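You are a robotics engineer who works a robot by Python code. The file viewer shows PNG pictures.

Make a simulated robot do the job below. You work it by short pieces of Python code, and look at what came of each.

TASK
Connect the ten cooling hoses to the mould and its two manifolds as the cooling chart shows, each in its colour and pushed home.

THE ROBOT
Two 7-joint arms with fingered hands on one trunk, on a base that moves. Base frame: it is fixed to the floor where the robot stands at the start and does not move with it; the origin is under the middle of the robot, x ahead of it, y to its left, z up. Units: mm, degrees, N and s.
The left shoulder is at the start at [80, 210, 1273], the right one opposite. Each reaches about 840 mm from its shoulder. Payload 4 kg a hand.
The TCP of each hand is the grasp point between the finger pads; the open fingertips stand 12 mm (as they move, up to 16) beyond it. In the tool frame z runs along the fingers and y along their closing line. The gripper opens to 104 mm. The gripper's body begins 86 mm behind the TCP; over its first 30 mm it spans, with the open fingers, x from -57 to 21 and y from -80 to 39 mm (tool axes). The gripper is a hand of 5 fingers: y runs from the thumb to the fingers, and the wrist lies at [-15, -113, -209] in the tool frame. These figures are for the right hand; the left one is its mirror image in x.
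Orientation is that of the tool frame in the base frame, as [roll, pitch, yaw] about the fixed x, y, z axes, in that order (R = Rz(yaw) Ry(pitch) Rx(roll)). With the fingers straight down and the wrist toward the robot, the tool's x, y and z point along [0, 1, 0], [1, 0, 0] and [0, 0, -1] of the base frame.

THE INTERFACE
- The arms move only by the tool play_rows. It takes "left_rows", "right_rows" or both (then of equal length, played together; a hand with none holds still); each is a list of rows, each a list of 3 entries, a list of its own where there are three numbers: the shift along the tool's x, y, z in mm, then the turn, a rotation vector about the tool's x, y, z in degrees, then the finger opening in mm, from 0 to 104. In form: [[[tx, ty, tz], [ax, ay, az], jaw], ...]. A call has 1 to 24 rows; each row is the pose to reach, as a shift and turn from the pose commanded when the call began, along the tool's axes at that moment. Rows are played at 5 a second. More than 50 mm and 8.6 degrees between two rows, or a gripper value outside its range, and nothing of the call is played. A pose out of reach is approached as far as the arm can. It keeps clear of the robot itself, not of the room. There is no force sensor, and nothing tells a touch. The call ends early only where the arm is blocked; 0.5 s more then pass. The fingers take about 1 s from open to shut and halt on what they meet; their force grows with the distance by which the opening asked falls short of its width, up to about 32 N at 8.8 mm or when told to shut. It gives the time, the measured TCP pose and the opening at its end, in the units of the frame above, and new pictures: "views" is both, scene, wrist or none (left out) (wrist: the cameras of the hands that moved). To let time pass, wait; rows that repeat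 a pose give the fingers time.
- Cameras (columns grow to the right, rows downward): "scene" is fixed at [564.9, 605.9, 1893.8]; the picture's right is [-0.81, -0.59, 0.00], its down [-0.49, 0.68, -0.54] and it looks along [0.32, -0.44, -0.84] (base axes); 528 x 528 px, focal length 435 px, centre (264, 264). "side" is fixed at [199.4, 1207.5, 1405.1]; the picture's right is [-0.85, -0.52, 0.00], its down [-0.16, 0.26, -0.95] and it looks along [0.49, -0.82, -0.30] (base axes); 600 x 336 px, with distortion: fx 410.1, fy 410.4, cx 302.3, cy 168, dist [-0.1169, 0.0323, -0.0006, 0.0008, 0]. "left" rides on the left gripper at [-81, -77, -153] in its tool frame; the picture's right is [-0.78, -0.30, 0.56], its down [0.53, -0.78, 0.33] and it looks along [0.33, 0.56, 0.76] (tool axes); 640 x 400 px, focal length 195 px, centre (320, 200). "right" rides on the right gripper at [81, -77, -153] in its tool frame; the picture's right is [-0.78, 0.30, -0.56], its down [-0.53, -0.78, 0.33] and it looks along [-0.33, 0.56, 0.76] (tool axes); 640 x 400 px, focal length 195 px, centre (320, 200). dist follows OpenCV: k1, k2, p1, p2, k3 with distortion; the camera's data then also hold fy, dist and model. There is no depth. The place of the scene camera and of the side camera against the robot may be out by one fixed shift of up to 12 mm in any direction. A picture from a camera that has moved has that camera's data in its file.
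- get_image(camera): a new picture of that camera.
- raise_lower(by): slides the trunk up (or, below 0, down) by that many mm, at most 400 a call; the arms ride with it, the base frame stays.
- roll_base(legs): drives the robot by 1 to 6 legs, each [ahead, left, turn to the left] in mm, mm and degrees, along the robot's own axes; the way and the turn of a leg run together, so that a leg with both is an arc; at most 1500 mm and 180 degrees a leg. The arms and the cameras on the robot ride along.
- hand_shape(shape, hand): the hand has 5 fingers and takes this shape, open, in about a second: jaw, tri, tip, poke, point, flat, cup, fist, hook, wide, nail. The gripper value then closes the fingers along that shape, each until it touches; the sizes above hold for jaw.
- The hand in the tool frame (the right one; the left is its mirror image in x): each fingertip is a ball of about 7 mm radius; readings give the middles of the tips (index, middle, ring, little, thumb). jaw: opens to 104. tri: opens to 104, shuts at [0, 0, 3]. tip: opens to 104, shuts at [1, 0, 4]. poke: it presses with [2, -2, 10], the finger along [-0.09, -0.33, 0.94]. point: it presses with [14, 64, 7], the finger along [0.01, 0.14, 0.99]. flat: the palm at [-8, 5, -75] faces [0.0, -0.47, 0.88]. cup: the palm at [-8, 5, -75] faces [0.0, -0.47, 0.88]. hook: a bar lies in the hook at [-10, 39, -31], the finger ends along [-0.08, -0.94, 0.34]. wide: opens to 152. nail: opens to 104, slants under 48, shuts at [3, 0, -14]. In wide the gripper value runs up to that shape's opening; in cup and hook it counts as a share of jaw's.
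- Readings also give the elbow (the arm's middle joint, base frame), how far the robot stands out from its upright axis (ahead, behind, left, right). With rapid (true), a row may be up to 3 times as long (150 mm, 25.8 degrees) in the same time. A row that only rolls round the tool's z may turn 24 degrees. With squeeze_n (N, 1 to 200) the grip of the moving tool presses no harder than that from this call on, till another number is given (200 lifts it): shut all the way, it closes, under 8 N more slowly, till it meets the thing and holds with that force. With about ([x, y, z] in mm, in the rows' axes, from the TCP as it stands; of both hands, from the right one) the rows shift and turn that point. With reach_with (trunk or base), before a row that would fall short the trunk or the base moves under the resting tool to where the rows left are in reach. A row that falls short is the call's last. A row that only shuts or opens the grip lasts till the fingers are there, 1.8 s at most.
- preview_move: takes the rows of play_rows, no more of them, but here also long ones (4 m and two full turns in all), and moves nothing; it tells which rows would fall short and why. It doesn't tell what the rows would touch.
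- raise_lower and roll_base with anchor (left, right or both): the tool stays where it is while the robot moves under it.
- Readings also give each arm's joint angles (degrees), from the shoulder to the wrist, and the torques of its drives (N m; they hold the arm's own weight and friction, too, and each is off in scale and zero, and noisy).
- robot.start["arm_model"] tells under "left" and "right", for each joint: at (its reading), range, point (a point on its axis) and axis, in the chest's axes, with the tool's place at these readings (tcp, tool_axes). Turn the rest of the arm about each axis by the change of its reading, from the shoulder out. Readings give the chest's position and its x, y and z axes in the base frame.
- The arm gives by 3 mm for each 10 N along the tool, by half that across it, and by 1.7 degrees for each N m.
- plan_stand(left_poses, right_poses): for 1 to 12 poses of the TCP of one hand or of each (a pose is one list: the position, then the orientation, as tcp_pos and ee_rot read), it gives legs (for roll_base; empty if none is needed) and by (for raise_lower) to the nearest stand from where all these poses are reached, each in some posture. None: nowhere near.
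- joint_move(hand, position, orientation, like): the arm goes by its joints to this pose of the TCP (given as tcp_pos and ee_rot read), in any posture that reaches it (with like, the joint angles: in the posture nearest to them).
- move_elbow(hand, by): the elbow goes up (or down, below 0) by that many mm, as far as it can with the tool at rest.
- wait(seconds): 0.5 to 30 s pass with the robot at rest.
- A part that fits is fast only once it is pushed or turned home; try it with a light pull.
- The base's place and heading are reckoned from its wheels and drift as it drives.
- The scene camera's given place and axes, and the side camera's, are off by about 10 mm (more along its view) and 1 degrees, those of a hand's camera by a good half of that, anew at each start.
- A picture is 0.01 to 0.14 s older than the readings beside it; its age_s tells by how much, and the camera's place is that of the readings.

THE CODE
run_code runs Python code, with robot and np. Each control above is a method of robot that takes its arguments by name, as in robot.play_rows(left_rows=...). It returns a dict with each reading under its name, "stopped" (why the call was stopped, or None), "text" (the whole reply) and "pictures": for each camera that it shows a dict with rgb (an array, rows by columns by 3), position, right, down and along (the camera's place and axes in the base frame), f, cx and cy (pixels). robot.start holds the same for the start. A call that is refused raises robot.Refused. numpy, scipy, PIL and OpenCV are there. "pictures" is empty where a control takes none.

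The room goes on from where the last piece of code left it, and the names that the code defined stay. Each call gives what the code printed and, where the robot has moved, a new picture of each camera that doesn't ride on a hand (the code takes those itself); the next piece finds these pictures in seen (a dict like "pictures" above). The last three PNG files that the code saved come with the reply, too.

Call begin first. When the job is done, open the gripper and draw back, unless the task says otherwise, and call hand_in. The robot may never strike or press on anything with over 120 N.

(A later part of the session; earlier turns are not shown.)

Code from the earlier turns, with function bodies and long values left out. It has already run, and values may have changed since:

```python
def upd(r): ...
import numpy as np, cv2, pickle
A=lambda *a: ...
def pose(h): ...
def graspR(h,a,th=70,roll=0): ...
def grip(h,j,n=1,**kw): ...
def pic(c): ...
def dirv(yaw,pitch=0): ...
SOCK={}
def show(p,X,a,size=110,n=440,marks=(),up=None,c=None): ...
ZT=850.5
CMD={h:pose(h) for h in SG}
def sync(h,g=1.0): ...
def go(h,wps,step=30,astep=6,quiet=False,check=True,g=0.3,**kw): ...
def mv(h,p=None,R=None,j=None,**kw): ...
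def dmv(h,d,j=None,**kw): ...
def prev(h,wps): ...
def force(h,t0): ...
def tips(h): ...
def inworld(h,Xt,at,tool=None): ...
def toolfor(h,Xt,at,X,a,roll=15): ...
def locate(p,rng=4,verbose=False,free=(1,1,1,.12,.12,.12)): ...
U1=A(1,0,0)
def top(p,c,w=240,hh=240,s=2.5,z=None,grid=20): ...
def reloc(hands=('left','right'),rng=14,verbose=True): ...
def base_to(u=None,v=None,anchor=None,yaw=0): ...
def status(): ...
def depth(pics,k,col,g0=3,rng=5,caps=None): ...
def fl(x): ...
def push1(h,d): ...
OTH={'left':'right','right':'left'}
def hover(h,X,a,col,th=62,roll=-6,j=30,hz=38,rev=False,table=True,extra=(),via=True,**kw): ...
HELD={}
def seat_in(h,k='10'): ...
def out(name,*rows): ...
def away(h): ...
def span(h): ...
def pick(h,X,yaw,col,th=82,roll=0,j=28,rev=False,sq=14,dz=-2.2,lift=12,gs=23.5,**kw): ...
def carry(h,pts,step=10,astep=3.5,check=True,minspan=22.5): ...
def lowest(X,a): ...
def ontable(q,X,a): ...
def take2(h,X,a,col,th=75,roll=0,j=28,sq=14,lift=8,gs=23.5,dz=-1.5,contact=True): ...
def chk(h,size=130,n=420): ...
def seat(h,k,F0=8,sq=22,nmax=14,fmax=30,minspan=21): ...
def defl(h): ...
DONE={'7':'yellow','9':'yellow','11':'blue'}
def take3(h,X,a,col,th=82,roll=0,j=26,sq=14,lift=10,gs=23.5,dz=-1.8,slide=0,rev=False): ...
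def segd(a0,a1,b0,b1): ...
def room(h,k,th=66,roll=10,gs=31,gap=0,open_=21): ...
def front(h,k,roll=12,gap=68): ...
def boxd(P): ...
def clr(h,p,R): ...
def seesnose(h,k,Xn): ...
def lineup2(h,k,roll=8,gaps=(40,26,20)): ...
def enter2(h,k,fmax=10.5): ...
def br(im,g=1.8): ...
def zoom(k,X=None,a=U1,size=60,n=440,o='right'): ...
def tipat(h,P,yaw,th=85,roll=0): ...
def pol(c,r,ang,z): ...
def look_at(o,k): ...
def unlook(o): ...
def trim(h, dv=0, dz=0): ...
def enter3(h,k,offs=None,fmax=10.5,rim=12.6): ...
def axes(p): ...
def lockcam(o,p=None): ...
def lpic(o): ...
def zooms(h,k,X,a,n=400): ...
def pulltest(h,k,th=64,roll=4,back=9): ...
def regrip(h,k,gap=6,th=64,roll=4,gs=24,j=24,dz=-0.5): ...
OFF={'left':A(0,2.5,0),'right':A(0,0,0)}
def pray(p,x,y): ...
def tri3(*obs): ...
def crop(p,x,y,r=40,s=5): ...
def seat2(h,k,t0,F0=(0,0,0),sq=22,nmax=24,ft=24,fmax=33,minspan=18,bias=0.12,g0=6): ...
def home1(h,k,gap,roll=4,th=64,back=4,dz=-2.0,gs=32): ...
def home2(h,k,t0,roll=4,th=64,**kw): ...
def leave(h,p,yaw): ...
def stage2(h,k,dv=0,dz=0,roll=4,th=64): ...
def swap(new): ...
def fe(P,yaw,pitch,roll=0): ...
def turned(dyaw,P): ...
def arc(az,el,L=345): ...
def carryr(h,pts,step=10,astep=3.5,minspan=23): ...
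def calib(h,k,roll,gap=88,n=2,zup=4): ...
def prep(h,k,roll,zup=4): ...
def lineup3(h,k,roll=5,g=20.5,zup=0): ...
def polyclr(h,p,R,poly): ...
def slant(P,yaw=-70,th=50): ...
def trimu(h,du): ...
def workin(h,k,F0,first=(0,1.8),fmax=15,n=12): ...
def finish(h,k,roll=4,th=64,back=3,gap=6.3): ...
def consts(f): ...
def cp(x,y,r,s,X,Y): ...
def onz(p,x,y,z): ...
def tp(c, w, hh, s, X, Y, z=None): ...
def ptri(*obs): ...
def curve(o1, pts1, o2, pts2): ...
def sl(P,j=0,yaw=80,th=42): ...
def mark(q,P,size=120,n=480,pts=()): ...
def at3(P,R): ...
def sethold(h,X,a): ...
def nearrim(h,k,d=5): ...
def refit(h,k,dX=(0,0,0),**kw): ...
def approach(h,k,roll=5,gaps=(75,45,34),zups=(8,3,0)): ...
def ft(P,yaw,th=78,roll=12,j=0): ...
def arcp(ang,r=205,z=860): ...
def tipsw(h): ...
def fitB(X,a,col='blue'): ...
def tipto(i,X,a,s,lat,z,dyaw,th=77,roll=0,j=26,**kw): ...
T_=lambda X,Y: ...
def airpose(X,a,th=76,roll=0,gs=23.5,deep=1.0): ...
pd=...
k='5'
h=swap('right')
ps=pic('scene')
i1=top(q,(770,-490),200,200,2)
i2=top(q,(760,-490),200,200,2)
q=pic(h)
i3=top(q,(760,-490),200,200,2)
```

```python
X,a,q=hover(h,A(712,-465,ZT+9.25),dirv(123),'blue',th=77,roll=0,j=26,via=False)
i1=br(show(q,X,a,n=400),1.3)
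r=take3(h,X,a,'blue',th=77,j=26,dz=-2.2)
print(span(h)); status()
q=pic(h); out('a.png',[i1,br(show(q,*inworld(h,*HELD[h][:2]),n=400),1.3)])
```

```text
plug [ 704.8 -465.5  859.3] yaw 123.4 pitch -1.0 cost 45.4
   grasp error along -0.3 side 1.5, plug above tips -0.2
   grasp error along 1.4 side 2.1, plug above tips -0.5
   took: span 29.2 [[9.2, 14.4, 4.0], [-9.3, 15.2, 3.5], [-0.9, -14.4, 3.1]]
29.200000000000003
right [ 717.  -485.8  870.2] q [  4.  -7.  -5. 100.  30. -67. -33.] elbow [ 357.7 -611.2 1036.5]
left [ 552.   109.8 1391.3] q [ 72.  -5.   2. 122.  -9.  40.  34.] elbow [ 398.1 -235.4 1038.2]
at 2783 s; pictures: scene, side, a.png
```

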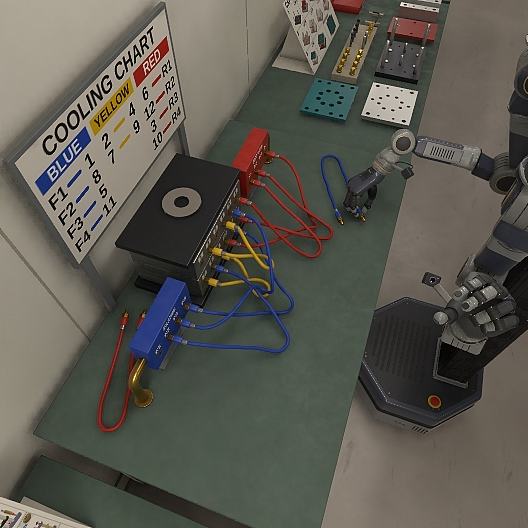

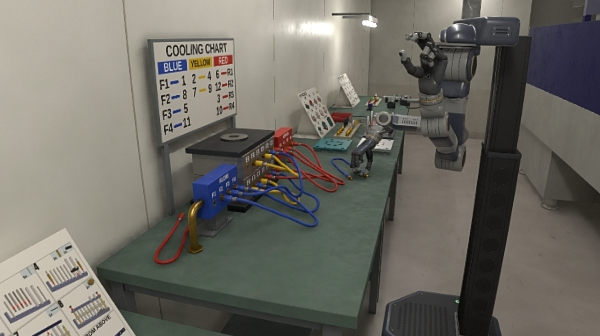

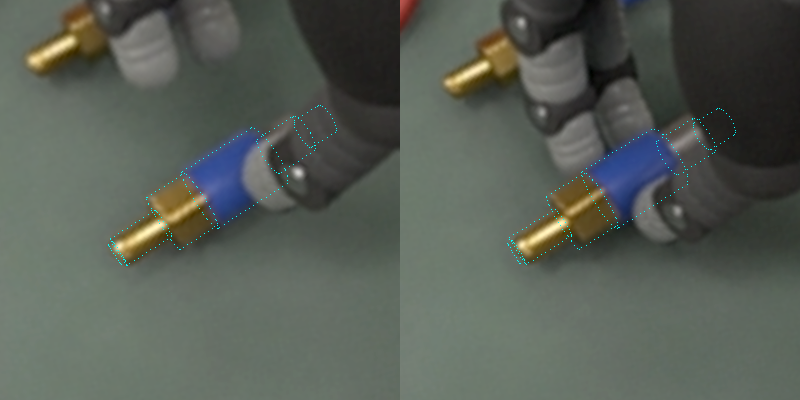

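```python
carry(h,[(A(730,-500,960),dirv(110,12),0),(A(765,-540,1120),dirv(75,38),0),(A(785,-550,1300),dirv(35,60),0)],minspan=23.5,step=14,astep=4)
ps=pic('scene'); i1=crop(ps,345,175,60,4)
carry(h,[(A(795,-545,1460),dirv(10,72),0),(A(795,-540,1600),dirv(0,75),0)],minspan=23.5,step=12,astep=4)
upd(robot.wait(seconds=1.5))
ps=pic('scene'); pd=pic('side'); status()
out('a.png',[i1,crop(ps,345,160,60,4),crop(pd,345,110,60,4)])
```

```text
PREVIEW right hand would fall short: row 3 (row 3: the arm would meet the robot's body; short by 60.0 mm and 16.0 degrees; the last pose is in reach with the trunk moved by -100.0 mm; with reach_with the robot looks for a place from which the rows are in reach)
right fingertips at the last pose, as now bent (base frame): [[880.0, -385.0, 1287.0], [877.0, -390.0, 1269.0], [813.0, -425.0, 1274.0], [807.0, -431.0, 1264.0], [858.0, -368.0, 1278.0]]
Traceback (most recent call last):
  File "code327", line 1, in <module>
    carry(h,[(A(730,-500,960),dirv(110,12),0),(A(765,-540,1120),dirv(75,38),0),(A(785,-550,1300),dirv(35,60),0)],minspan=23.5,step=14,astep=4)
    ~~~~~^^^^^^^^^^^^^^^^^^^^^^^^^^^^^^^^^^^^^^^^^^^^^^^^^^^^^^^^^^^^^^^^^^^^^^^^^^^^^^^^^^^^^^^^^^^^^^^^^^^^^^^^^^^^^^^^^^^^^^^^^^^^^^^^^^^^^
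  File "code94", line 29, in carry
    if not t.startswith('every row'): print('PREVIEW',t[:500]); raise RuntimeError('not in reach')
                                                                ^^^^^^^^^^^^^^^^^^^^^^^^^^^^^^^^^^
RuntimeError: not in reach
at 2783 s; pictures: scene, side
```

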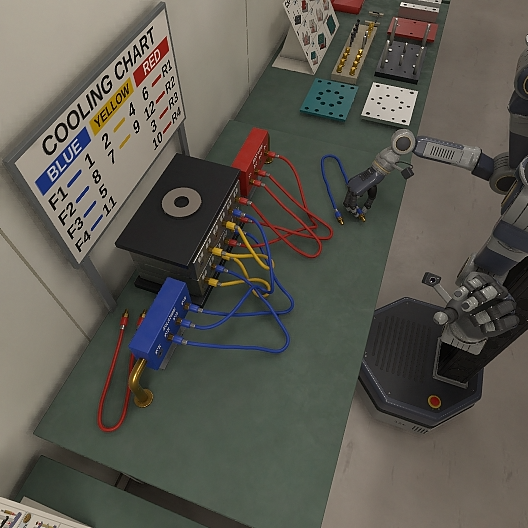

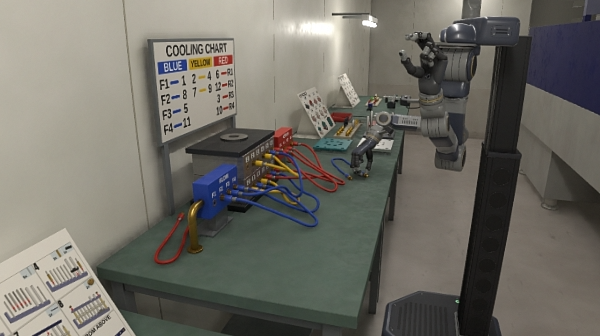

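```python
carry(h,[(A(730,-500,960),dirv(110,12),0)],minspan=23.5,step=14,astep=4)
base_to(270,-400,anchor=h)
carry(h,[(A(775,-540,1120),dirv(70,36),0),(A(810,-560,1300),dirv(20,58),0)],minspan=23.5,step=14,astep=4)
ps=pic('scene'); i1=crop(ps,345,175,60,4)
carry(h,[(A(810,-555,1460),dirv(5,72),0),(A(800,-550,1600),dirv(0,75),0)],minspan=23.5,step=12,astep=4)
upd(robot.wait(seconds=1.5))
ps=pic('scene'); pd=pic('side'); status()
out('a.png',[i1,crop(ps,345,160,60,4),crop(pd,345,110,60,4)])
```

```text
spans [29.2] at [ 739.  -523.9  955.7] q [ 10.  -1.   1. 108.  37. -83. -19.]
base [ 271.9 -400.9    0.1] None
   spans [27.5, 27.5] at [ 794.3 -564.9 1280. ] q [-16.  27.  -6. 128. -37. -87.  96.]
   spans [27.1, 26.8] at [ 789.  -550.5 1577.3] q [ -29.   82.   -9.   97.  -66. -100.   93.]
right [ 789.3 -550.4 1577.8] q [-29.  82.  -9.  97. -66. -99.  93.] elbow [ 613.4 -473.4 1275.1]
left [ 491.7  110.1 1390.2] q [ 72.  -5.   3. 122.  -9.  40.  35.] elbow [ 341.4 -232.2 1037.4]
at 2803 s; pictures: scene, side, a.png
```

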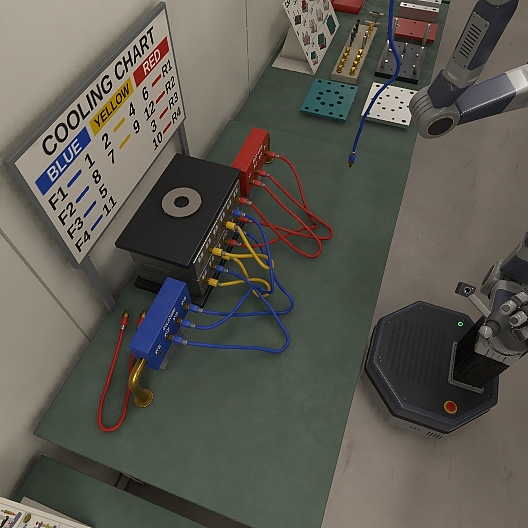

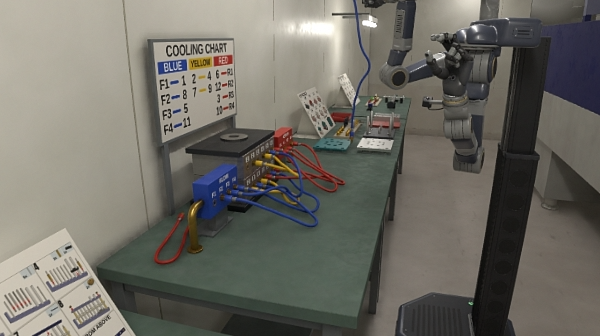

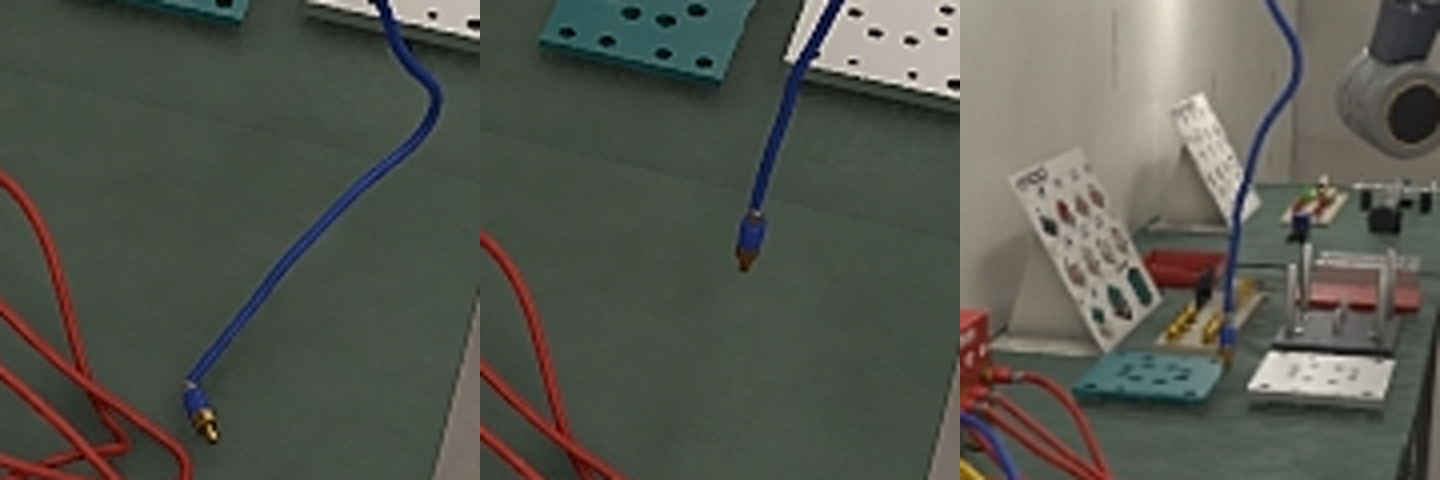

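```python
base_to(245,25)
upd(robot.wait(seconds=2))
ps=pic('scene'); pd=pic('side'); status()
out('a.png',[crop(ps,330,290,60,4),crop(pd,345,160,60,4)])
```

```text
base [246.7  31.7   0.1] None
right [ 763.8 -114.4 1576.6] q [-29.  82.  -9.  97. -66. -99.  93.] elbow [ 587.3  -37.1 1271.7]
left [ 467.1  544.7 1391. ] q [ 72.  -5.   3. 122.  -9.  40.  35.] elbow [ 313.4  199.6 1036.5]
at 2809 s; pictures: scene, side, a.png
```

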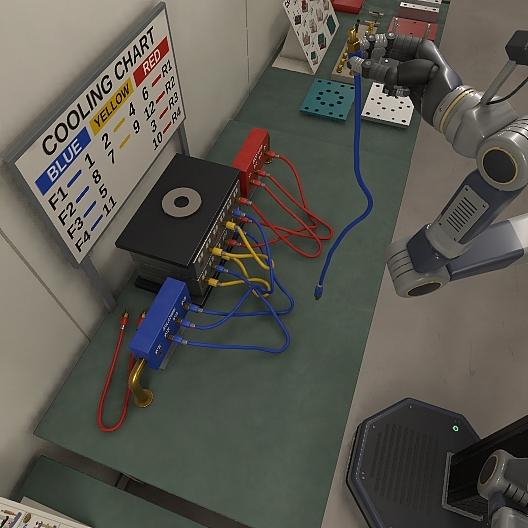

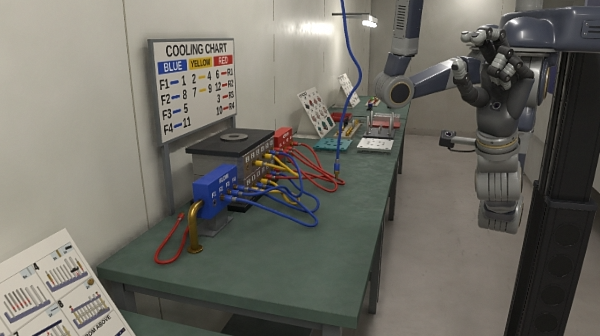

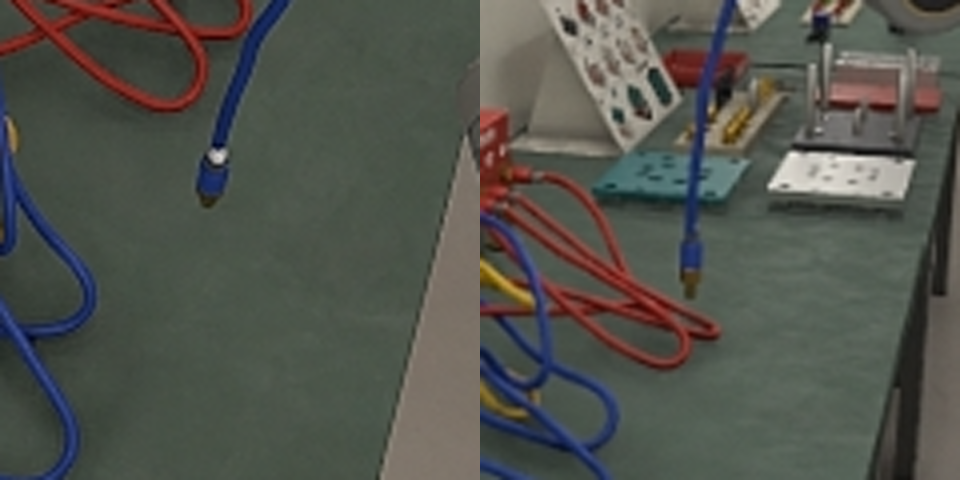

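```python
Pt,res=tri3((ps,321.75,281.5),(pd,337.5,174)); Xn=inworld(h,*HELD[h][:2])[0]; print(Pt,res,Xn)
dz=Pt[2]-Xn[2]; zt=ZT-dz; print(zt)
carry(h,[(A(770,-135,zt-8),dirv(0,75),0),(A(775,-60,zt-45),dirv(0,73),0),(A(780,40,zt-130),dirv(10,66),0)],minspan=23.5,step=12,astep=4)
ps=pic('scene'); pd=pic('side'); i1=crop(pd,345,190,70,3)
base_to(262,130,anchor=h)
carry(h,[(A(790,130,1190),dirv(20,48),0),(A(815,200,1070),dirv(20,25),0),(A(850,200,1000),dirv(10,10),0)],minspan=23.5,step=12,astep=4)
ps=pic('scene'); pd=pic('side'); status()
out('a.png',[i1,crop(pd,335,215,70,3)],[top(ps,(780,30),520,340,1.6)])
```

```text
[ 746.4 -122.8  989.5] [0.8, 0.8] [ 774.1 -113.7 1600.4]
1461.4662614139263
   spans [27.6, 27.6, 27.6] at [ 767.3   36.1 1308.8] q [-41.  42. -17. 100. -70. -99. 125.]
base [264.7 123.2  -0. ] None
   spans [27.6, 27.6, 28.0] at [823.8 197.  997.3] q [ -44.   53.   -5.   44.  -39. -101.  128.]
right [823.8 197.  997.3] q [ -44.   53.   -5.   44.  -39. -101.  128.] elbow [ 510.8   70.5 1133.3]
left [ 483.5  638.  1391.2] q [ 72.  -5.   3. 122.  -9.  40.  35.] elbow [ 329.9  291.3 1034.8]
at 2834 s; pictures: scene, side, a.png
```

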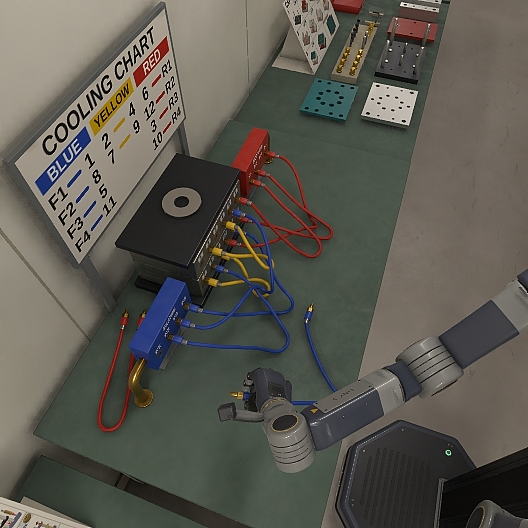

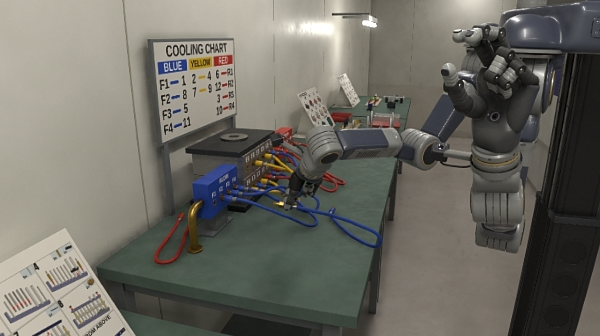

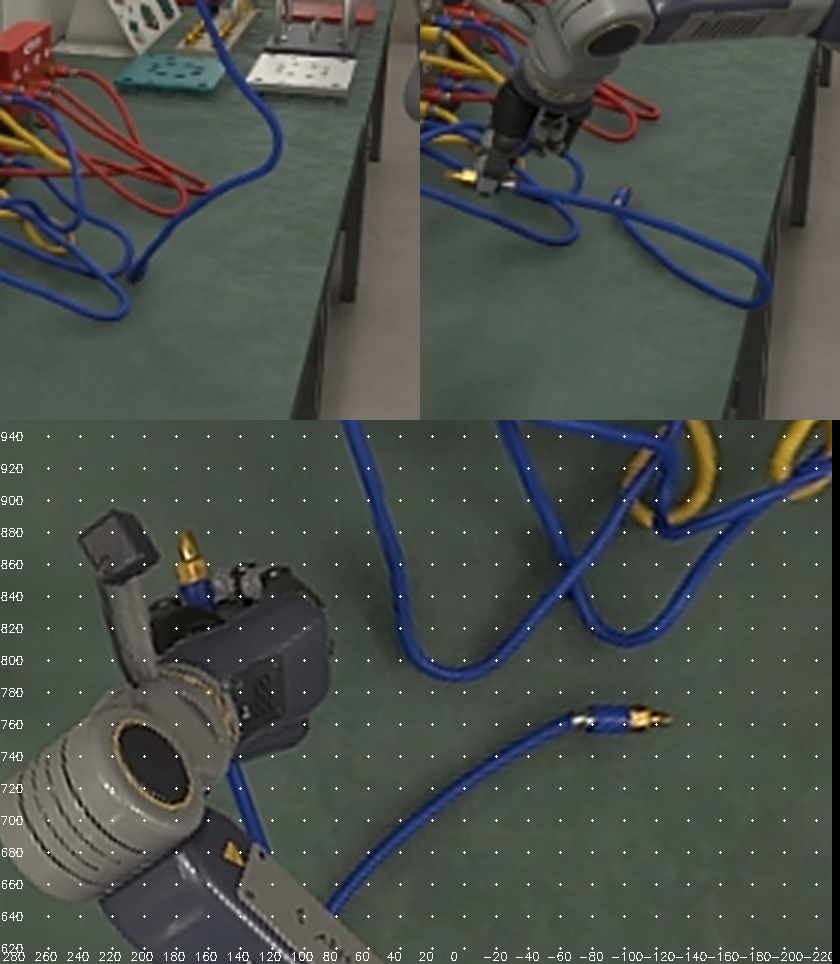

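```python
k='F1'
base_to(380,122,anchor=h)
carry(h,[(A(940,180,995),dirv(0,4),2)],minspan=23.5,step=8,astep=4)
base_to(478,122,anchor=h)
reloc((h,)); status()
ps=pic('scene'); i0=top(ps,(790,30),520,340,1.3)
carry(h,[(SOCK[k]+A(-92,0,30),U1,0)],minspan=23.5)
look_at(OTH[h],k); lockcam(OTH[h]); OFF[h]=np.zeros(3)
X,a,ims=refit(h,k,sigX=4,siga=8)
out('a.png',ims,[i0])
```

```text
base [381.4 128.4  -0.2] None
   spans [27.6] at [915.  179.4 997.8] q [ -46.   55.    3.   42.  -40. -108.  130.]
base [474.2 116.6  -0.2] None
reloc [4] [-4.58, 7.65, 0.36]
reloc [4] [-0.07, 0.1, 0.01]
right [906.  186.1 997.9] q [ -65.   44.   21.   64.  -54. -116.  127.] elbow [ 627.3   89.7 1100.3]
left [ 686.4  633.8 1390.9] q [ 72.  -5.   3. 122.  -9.  40.  34.] elbow [ 536.4  285.6 1038.1]
   spans [28.0] at [931.7 167.7 995.3] q [ -62.   48.   28.   58.  -60. -113.  121.]
   lock left [0.3 0.2 0.2] [-0. -0.  0.]
plug [954.6 171.  990.4] yaw 1.8 pitch 0.7 cost 3596.2
   real-model [-2.7  2.5 -1.2] tip [-78.2   2.1  29.6] [0.999, 0.031, 0.013]
at 2848 s; pictures: scene, side, a.png
```

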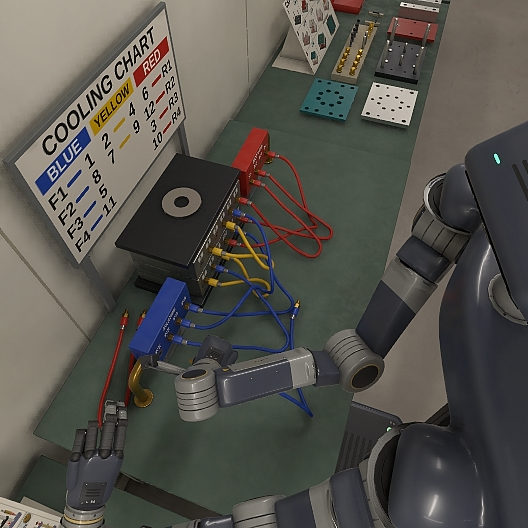

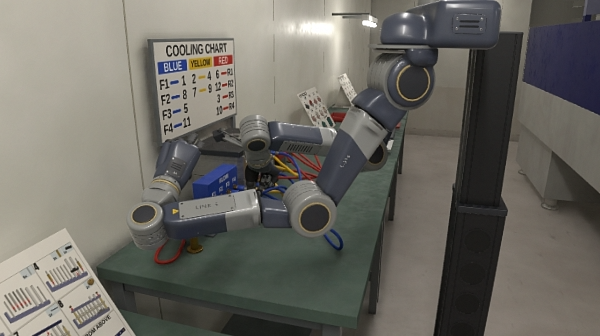

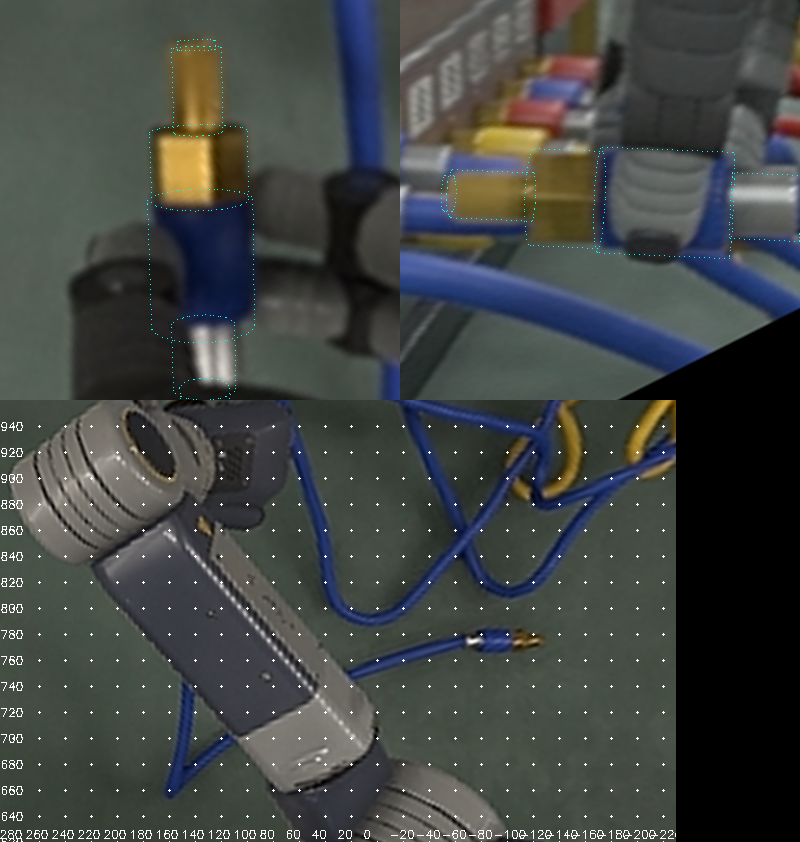

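```python
Xt,at=sethold(h,X,a); print(Xt-23.5*at,at)
for roll in [-6,-3,0]:
    p,R=toolfor(h,Xt,at,SOCK[k]-6*U1,U1,roll); print(roll,min(clr(h,p,R)),room(h,k,roll=roll,open_=19.5))
X,a,ims,ok=approach(h,k,-3,gaps=(62,32),zups=(25,20))
if ok:
    Xt,at=HELD[h][:2]
    p,R=toolfor(h,Xt,at,SOCK[k]-24*U1,U1,-3); mv(h,p,R,step=5,astep=3,quiet=True)
    out('a.png',ims,nearrim(h,k))
else: out('a.png',ims)
```

```text
[-1.7 -2.2  5.1] [ 1.  -0.   0.2]
-6 11.0 {'F2': 3.6}
-3 11.0 {'F2': 2.2}
0 11.0 {'F2': 0.7}
plug [987.  167.9 984.2] yaw 5.2 pitch 15.3 cost 3233.4
   real-model [-0.5 -1.5 -0.8] tip [-46.4  -0.1  27.3] [0.961, 0.087, 0.264]
big change
at 2850 s; pictures: scene, side, a.png
```

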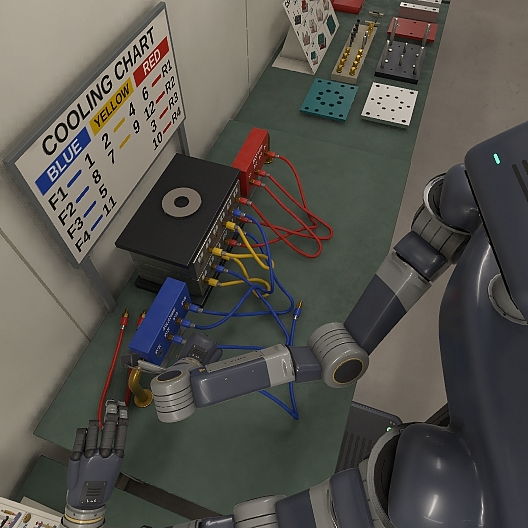

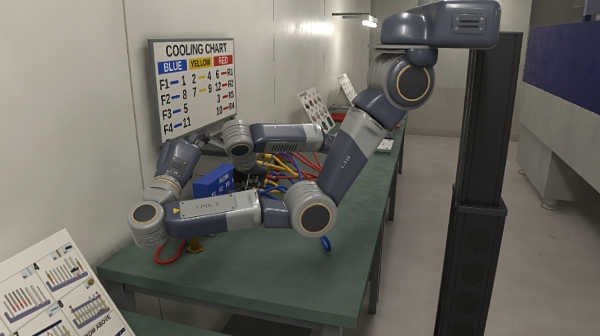

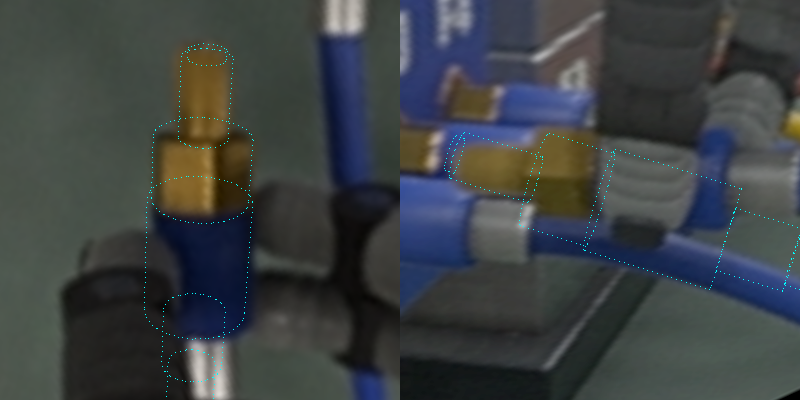

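```python
Xt,at=HELD[h][:2]
p,R=toolfor(h,Xt,at,SOCK[k]-30*U1+A(0,0,10),U1,-4); mv(h,p,R,step=6,astep=3,quiet=True)
p,R=toolfor(h,Xt,at,SOCK[k]-25*U1,U1,-4); mv(h,p,R,step=5,astep=3,quiet=True)
out('a.png',nearrim(h,k,6))
```

```text
tip [-6.6 -1.1  1.6] span 27.549999999999997
at 2854 s; pictures: scene, side, a.png
```

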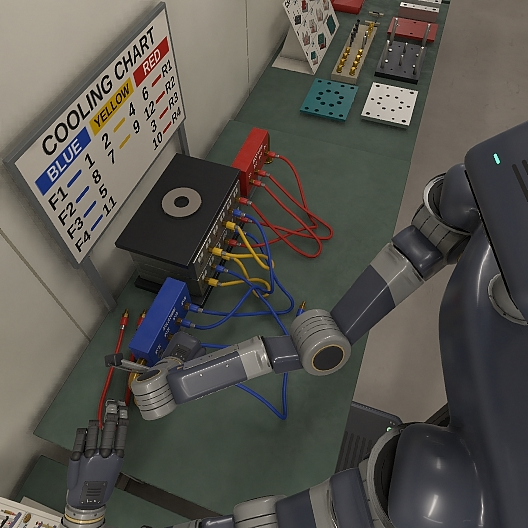

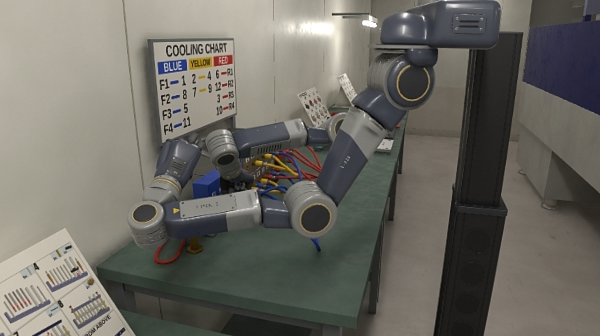

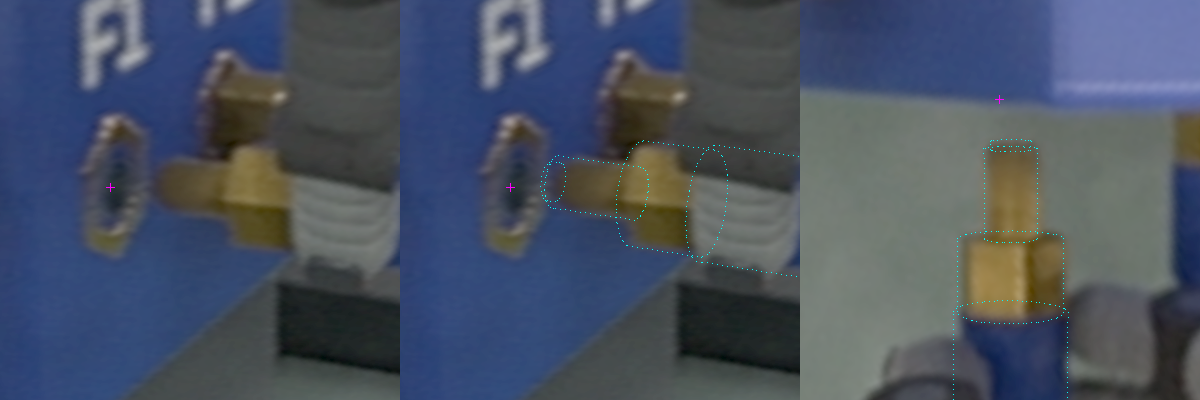

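```python
trimu(h,-0.8)
t0=stage2(h,k,-0.3,-0.2,roll=-2)
print(DONE.get(k))
```

```text
try [0. 0.] 17.2(0.7,-0.5)F1 16.0(0.5,0.8)F0 14.8(0.9,-1.1)F1 12.0(-0.2,-0.2)F1 10.6(-1.2,-0.0)F3
   enter 10:F[5, 0, 0] s27 9:F[6, 0, 0] s27 7:F[6, 0, 1] s27 6:F[3, 0, 1] s28 7:F[5, 0, 1] s28 7:F[5, 0, 1] s28 7:F[5, 0, 1] s28 7:F[5, 0, 1] s27 7:F[6, -1, 1] s27 7:F[6, -1, 1] s27 7:F[6, -1, 1] s27 7:F[6, -1, 1] s27
!! right stopped: None err [-19.9  -1.   -0.6] 0.3
clock: 2868.1
left_tcp_pos: [944.4, 544.5, 1154.0]
left_ee_rot: [97.9, -27.2, 33.0]
left_gripper_width: 25.9
left_shape: tri
left_fingertips: [[-8.5, 19.3, 3.8], [8.2, 19.8, 4.1], [24.8, -6.8, -54.9], [37.2, -7.8, -63.0], [0.3, -21.8, 3.2]]
left_joint angles: [28.8, 39.5, 2.0, 46.8, -65.3, 111.0, 65
Traceback (most recent call last):
  File "code334", line 2, in <module>
    t0=stage2(h,k,-0.3,-0.2,roll=-2)
  File "code181", line 4, in stage2
    t0,ims=home1(h,k,6,roll=roll,th=th)
           ~~~~~^^^^^^^^^^^^^^^^^^^^^^^
  File "code177", line 5, in home1
    Xt,at=regrip(h,k,gap=gap,gs=gs,dz=dz,roll=roll,th=th); HELD[h]=(Xt,at,col)
          ~~~~~~^^^^^^^^^^^^^^^^^^^^^^^^^^^^^^^^^^^^^^^^^
  File "code161", line 31, in regrip
    mv(h,p+OFF[h],R,j,step=6,astep=4,g=0,quiet=True)
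    ~~^^^^^^^^^^^^^^^^^^^^^^^^^^^^^^^^^^^^^^^^^^^^^^
RuntimeError: move fell short
at 2868 s; pictures: scene, side
```

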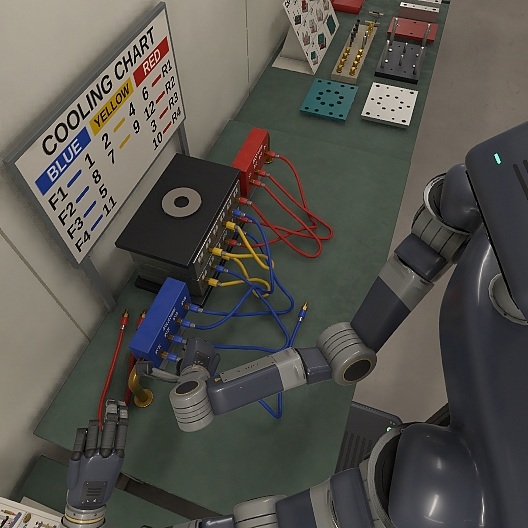

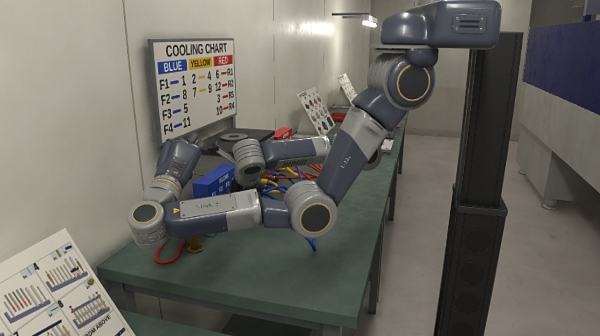

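```python
status(); print(CMD[h][0], tips(h))
r=robot.preview_move(right_rows=[[[10,0,5],[0,0,0],24]]); print(r['text'][:600])
ql=lpic('left'); q=pic(h)
out('a.png',[br(show(ql,SOCK[k]-6*U1,U1,size=130,n=450,up=(0,0,1),c=SOCK[k]-35*U1),1.3),show(q,SOCK[k]-6*U1,U1,size=130,n=450,c=SOCK[k]-35*U1)])
print(fl(depth([ql],k,'blue',6)) if False else '')
```

```text
right [988.9 168.5 961.5] q [ -58.   47.   24.   46.  -62. -100.  135.] elbow [ 650.3   94.1 1114.9]
left [1004.3  344.9 1154. ] q [ 29.  40.   2.  47. -65. 111.  66.] elbow [ 699.2  415.3 1090.1]
[988.9 168.5 961.5] [[8.4, 19.3, 4.2], [-9.2, 20.0, 4.1], [0.8, -20.7, 3.3]]
every row is in reach
right fingertips at the last pose, as now bent (base frame): [[984.0, 353.0, 963.0], [969.0, 350.0, 955.0], [924.0, 370.0, 1001.0], [912.0, 369.0, 1002.0], [970.0, 390.0, 959.0]]
at 2868 s; pictures: scene, side, a.png
```

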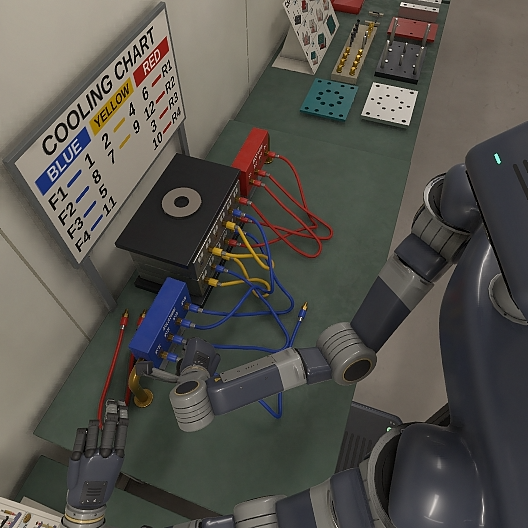

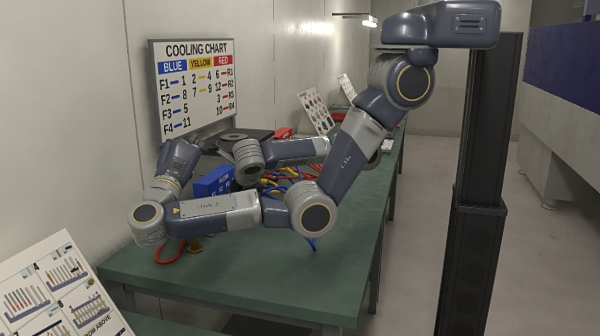

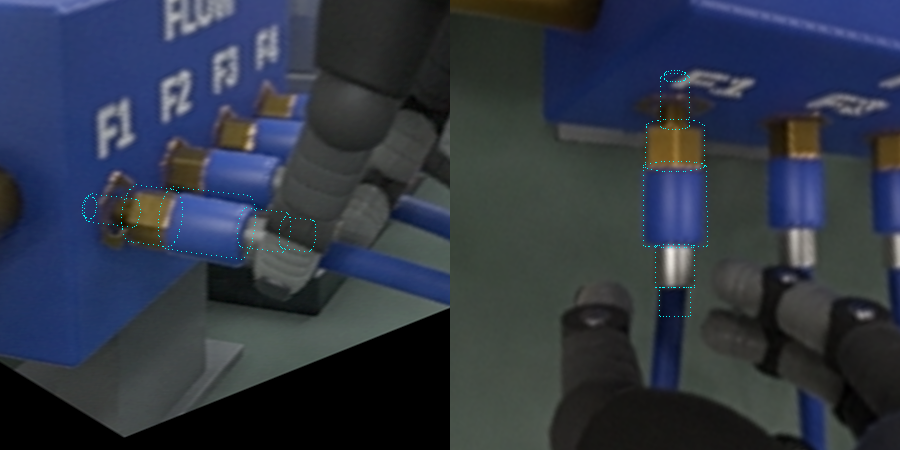

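```python
p,R=pose(h)[:2]
for d in (20,30,40):
    print(d,prev(h,[(p+A(d,0,0),R,24)])[:400])
```

```text
20 every row is in reach
right fingertips at the last pose, as now bent (base frame): [[993.0, 354.0, 963.0], [978.0, 352.0, 955.0], [933.0, 372.0, 1001.0], [920.0, 371.0, 1002.0], [979.0, 391.0, 959.0]]
30 every row is in reach
right fingertips at the last pose, as now bent (base frame): [[1002.0, 356.0, 963.0], [987.0, 353.0, 955.0], [943.0, 374.0, 1001.0], [930.0, 373.0, 1002.0], [988.0, 393.0, 959.0]]
40 every row is in reach
right fingertips at the last pose, as now bent (base frame): [[1012.0, 358.0, 963.0], [997.0, 355.0, 955.0], [953.0, 375.0, 1001.0], [940.0, 374.0, 1002.0], [998.0, 395.0, 959.0]]
at 2868 s; pictures: scene, side
```

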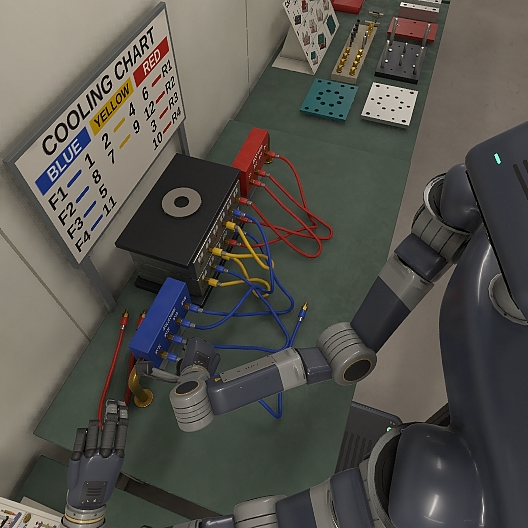

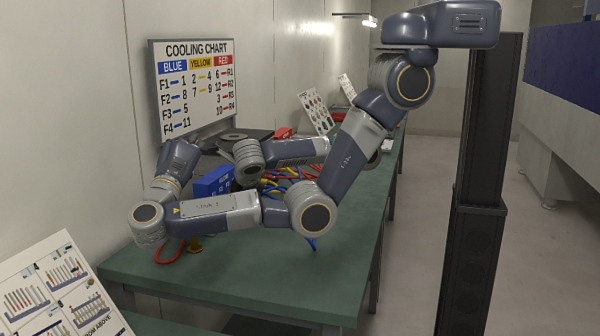

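```python
sync(h)
lockcam(OTH[h])
t0=finish(h,k,roll=-2,back=0)
print(DONE.get(k))
```

```text
lock left [0.8 0.  0.9] [ 0. -0.  0.]
   regrip off [-0.   1.1  0. ] err [ 0.7 -0.4 -0.1]
   span 24.25 [[9.3, 13.1, 4.3], [-9.9, 12.2, 4.2], [0.5, -11.6, 2.9]] [ 1.8  1.9 -1.1] [[6.5, 8.2], [4.8, 6.8]]
   seat 8.0:F[5, 2, -4] s22 t-0 | 8.0:F[7, 2, -4] s22 t-1 | 7.8:F[10, 2, -5] s22 t-2 | 9.0:F[13, 3, -7] s20 t-2 | 8.0:F[17, 3, -8] s21 t-2 | 7.8:F[20, 3, -8] s21 t-2 | 8.0:F[22, 4, -8] s21 t-2 | 7.2:F[23, 4, -7] s21 t-2 | 7.2:F[24, 3, -6] s20 t-4 | 6.8:F[23, 5, -8] s22 t-3 | 4.0:F[12, 4, -9] s22 t-2 cum [0.  1.5]
NOT HOME
['10', '11', '12', '2', '4', '5', '6', '7', '8', '9', 'F2', 'F3', 'F4', 'R1', 'R2', 'R4']
None
at 2880 s; pictures: scene, side, a.png
```

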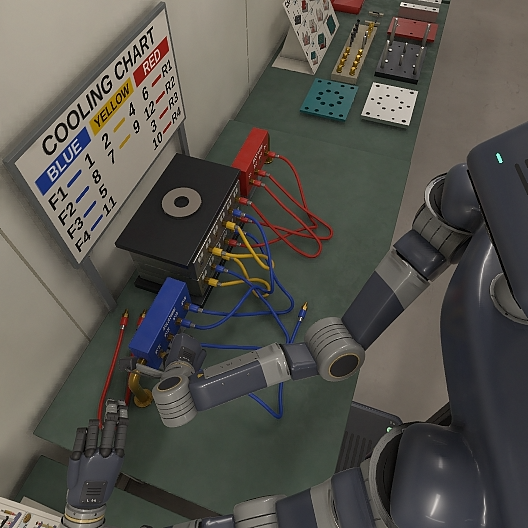

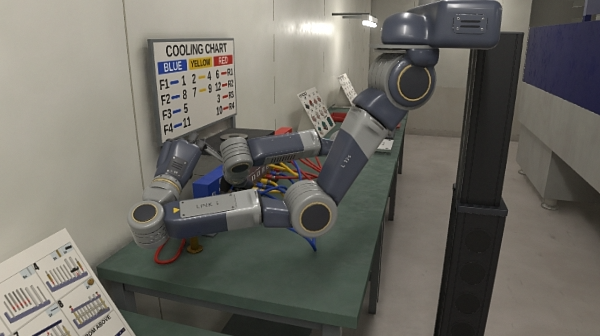

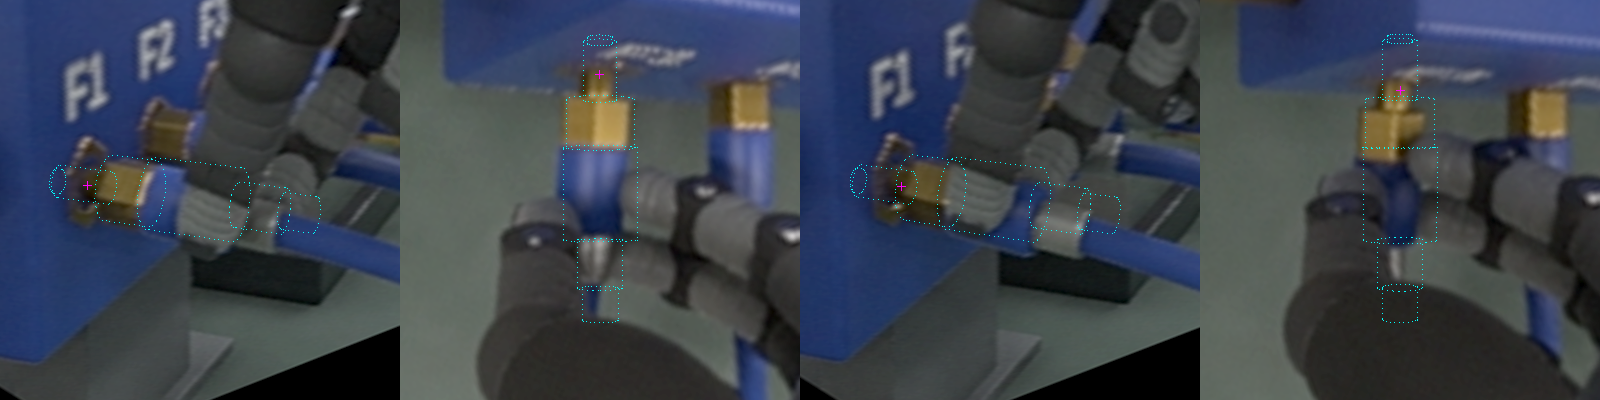

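```python
grip(h,24,n=3); sync(h); dmv(h,[-22,0,0],check=False,quiet=True); sync(h)
lockcam(OTH[h])
t0,ims=home1(h,k,6,roll=-2,th=62,back=0,dz=-3.5,gs=33)
out('a.png',ims); status()
```

```text
lock left [-0.6 -0.3  0.4] [-0.  -0.  -0.1]
   regrip off [-0.6  2.5  0. ] err [-0.4 -0.5  0.4]
   span 24.9 [[9.1, 13.8, 3.8], [-9.2, 12.2, 3.6], [0.2, -11.9, 3.4]] [-1.1  0.7 -0.6] [[-0.8, 8.5], [4.8, 6.8]]
right [1007.7  172.4  960.5] q [-56.  49.  24.  42. -64. -96. 138.] elbow [ 658.9   96.6 1123.8]
left [1002.9  345.3 1153.3] q [ 29.  39.   2.  47. -65. 111.  66.] elbow [ 702.5  415.  1087.7]
at 2886 s; pictures: scene, side, a.png
```

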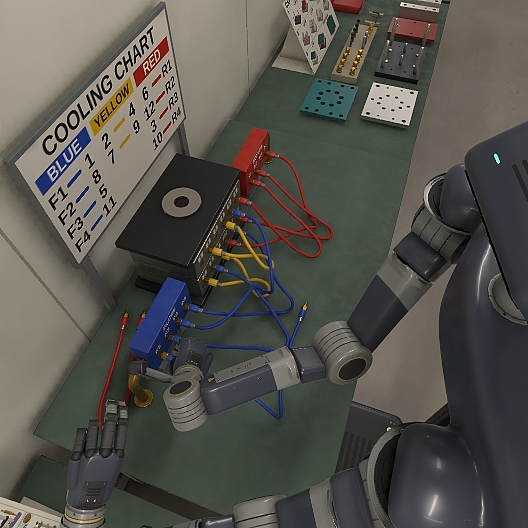

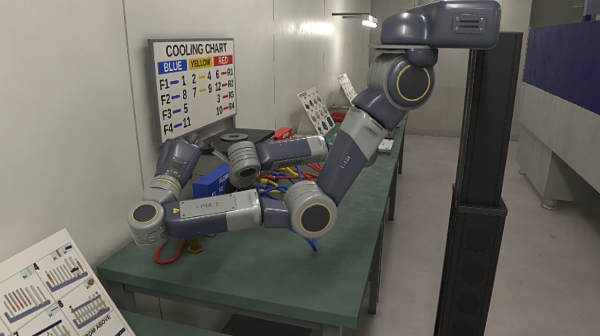

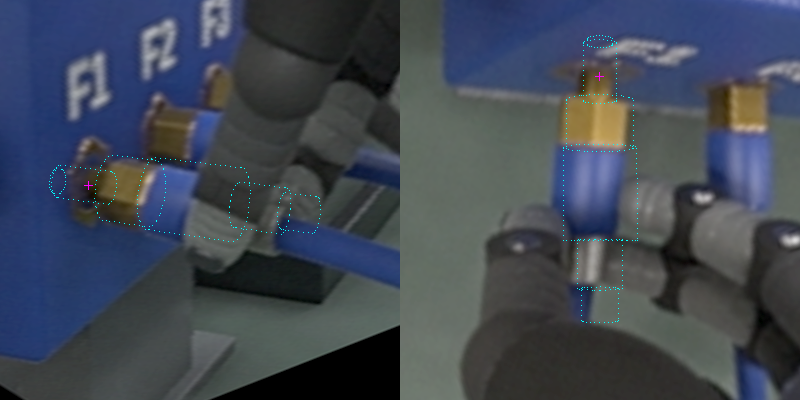

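```python
push1(h,A(0,-1.2,2.8))
ql=lpic('left'); q=locate(pic(h))
i0=[br(show(ql,SOCK[k]-6*U1,U1,size=100,n=400,up=(0,0,1),c=SOCK[k]-25*U1),1.3),show(q,SOCK[k]-6*U1,U1,size=100,n=400,c=SOCK[k]-25*U1)]
print(force(h,t0))
r=home2(h,k,t0,roll=-2,th=62)
print(type(r), len(r) if hasattr(r,'__len__') else r, DONE.get(k))
out('a.png',i0,[x for x in (r[1] if isinstance(r,tuple) else r)])
```

```text
[0.6 0.4 1.5]
   seat 8.5:F[6, 0, -1] s22 t-2 | 7.8:F[11, 1, -4] s20 t-5 | 8.0:F[10, 1, -3] s23 t-5 | 8.5:F[15, 2, -3] s23 t-6 | 9.0:F[18, 2, -4] s23 t-6 | 7.2:F[21, 3, -2] s22 t-6 | 6.5:F[23, 3, -4] s22 t-6 | 7.0:F[24, 3, -4] s24 t-7 | 9.0:F[25, 3, -4] s24 t-7 | 8.5:F[22, 4, -5] s24 t-7 | 9.0:F[27, 4, -6] s24 t-7 | 6.2:F[27, 4, -2] s25 t-8 | 6.2:F[28, 5, -4] s25 t-8 | 6.0:F[26, 3, -4] s25 t-8 | 6.5:F[28, 4, -4] s25 t-8 | 6.0:F[27, 5, -5] s25 t-8 | 7.8:F[29, 4, -4] s24 t-9 | 0.5:F[7, 5, -7] s23 t-3 cum [1.4 1.5]
   regrip off [-5.3  1.8  0. ] err [ 0.7  2.  -0.1]
   pull F[-4, 2, 0] F[-8, 2, 1] F[-6, 1, 0] F[0, 0, 0] F[-1, 0, 1] F[-1, -1, 0] F[-1, -1, 0] span 26.5
   gap [[6.8, -2.8], [-2.2, -0.5]] labels 2 1
<class 'list'> 2 blue
at 2911 s; pictures: scene, side, a.png
```

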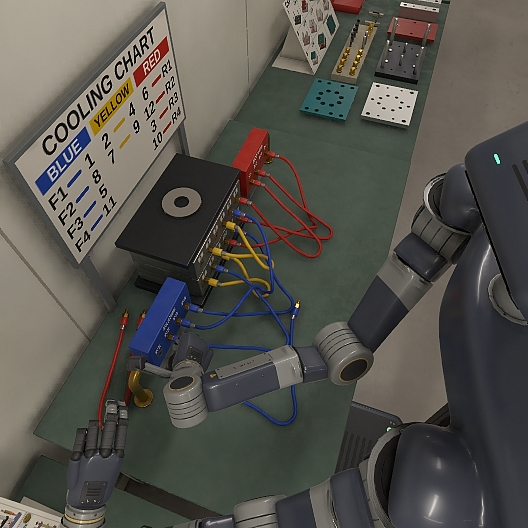

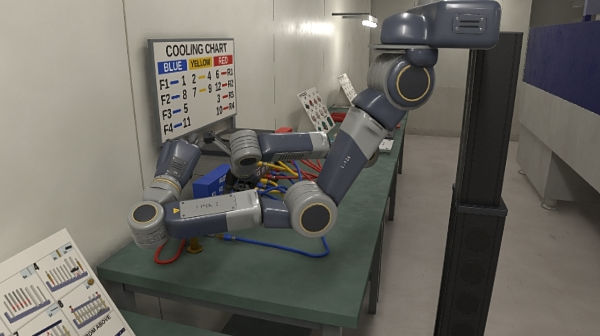

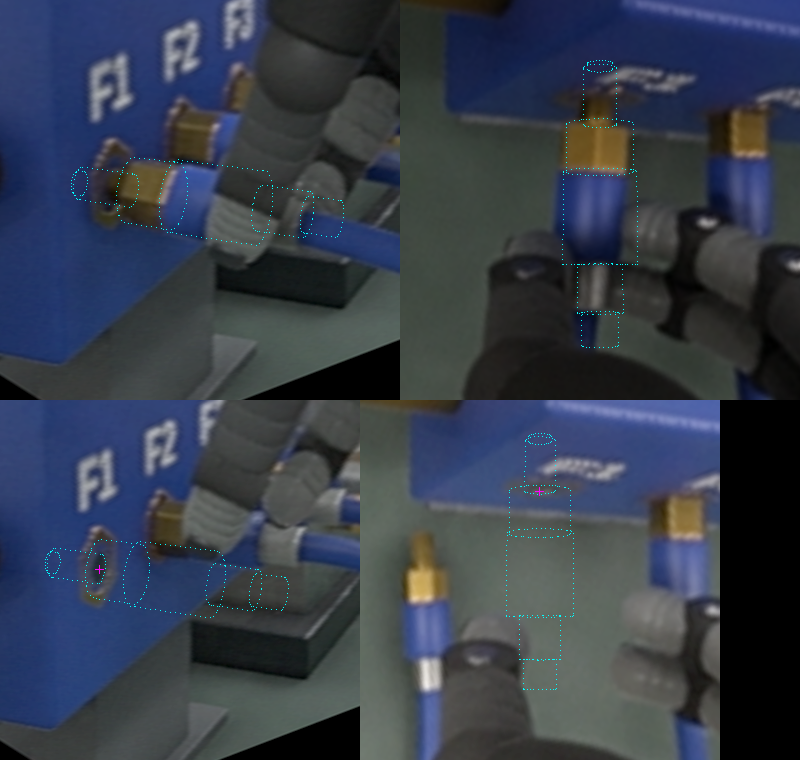

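```python
DONE.pop('F1',None)
leave(h,(900,150,1080),10)
q=locate(pic(h)); ps=pic('scene'); status()
out('a.png',[top(q,(930,170),300,300,1.7),top(ps,(850,60),520,440,1.16)])
```

```text
right [ 900.   150.7 1076.1] q [ -73.   47.   34.   81.  -72. -116.   97.] elbow [ 598.5  113.5 1113.8]
left [ 690.2  636.  1389.1] q [ 72.  -5.   2. 122.  -9.  40.  34.] elbow [ 534.3  289.1 1035.8]
at 2916 s; pictures: scene, side, a.png
```

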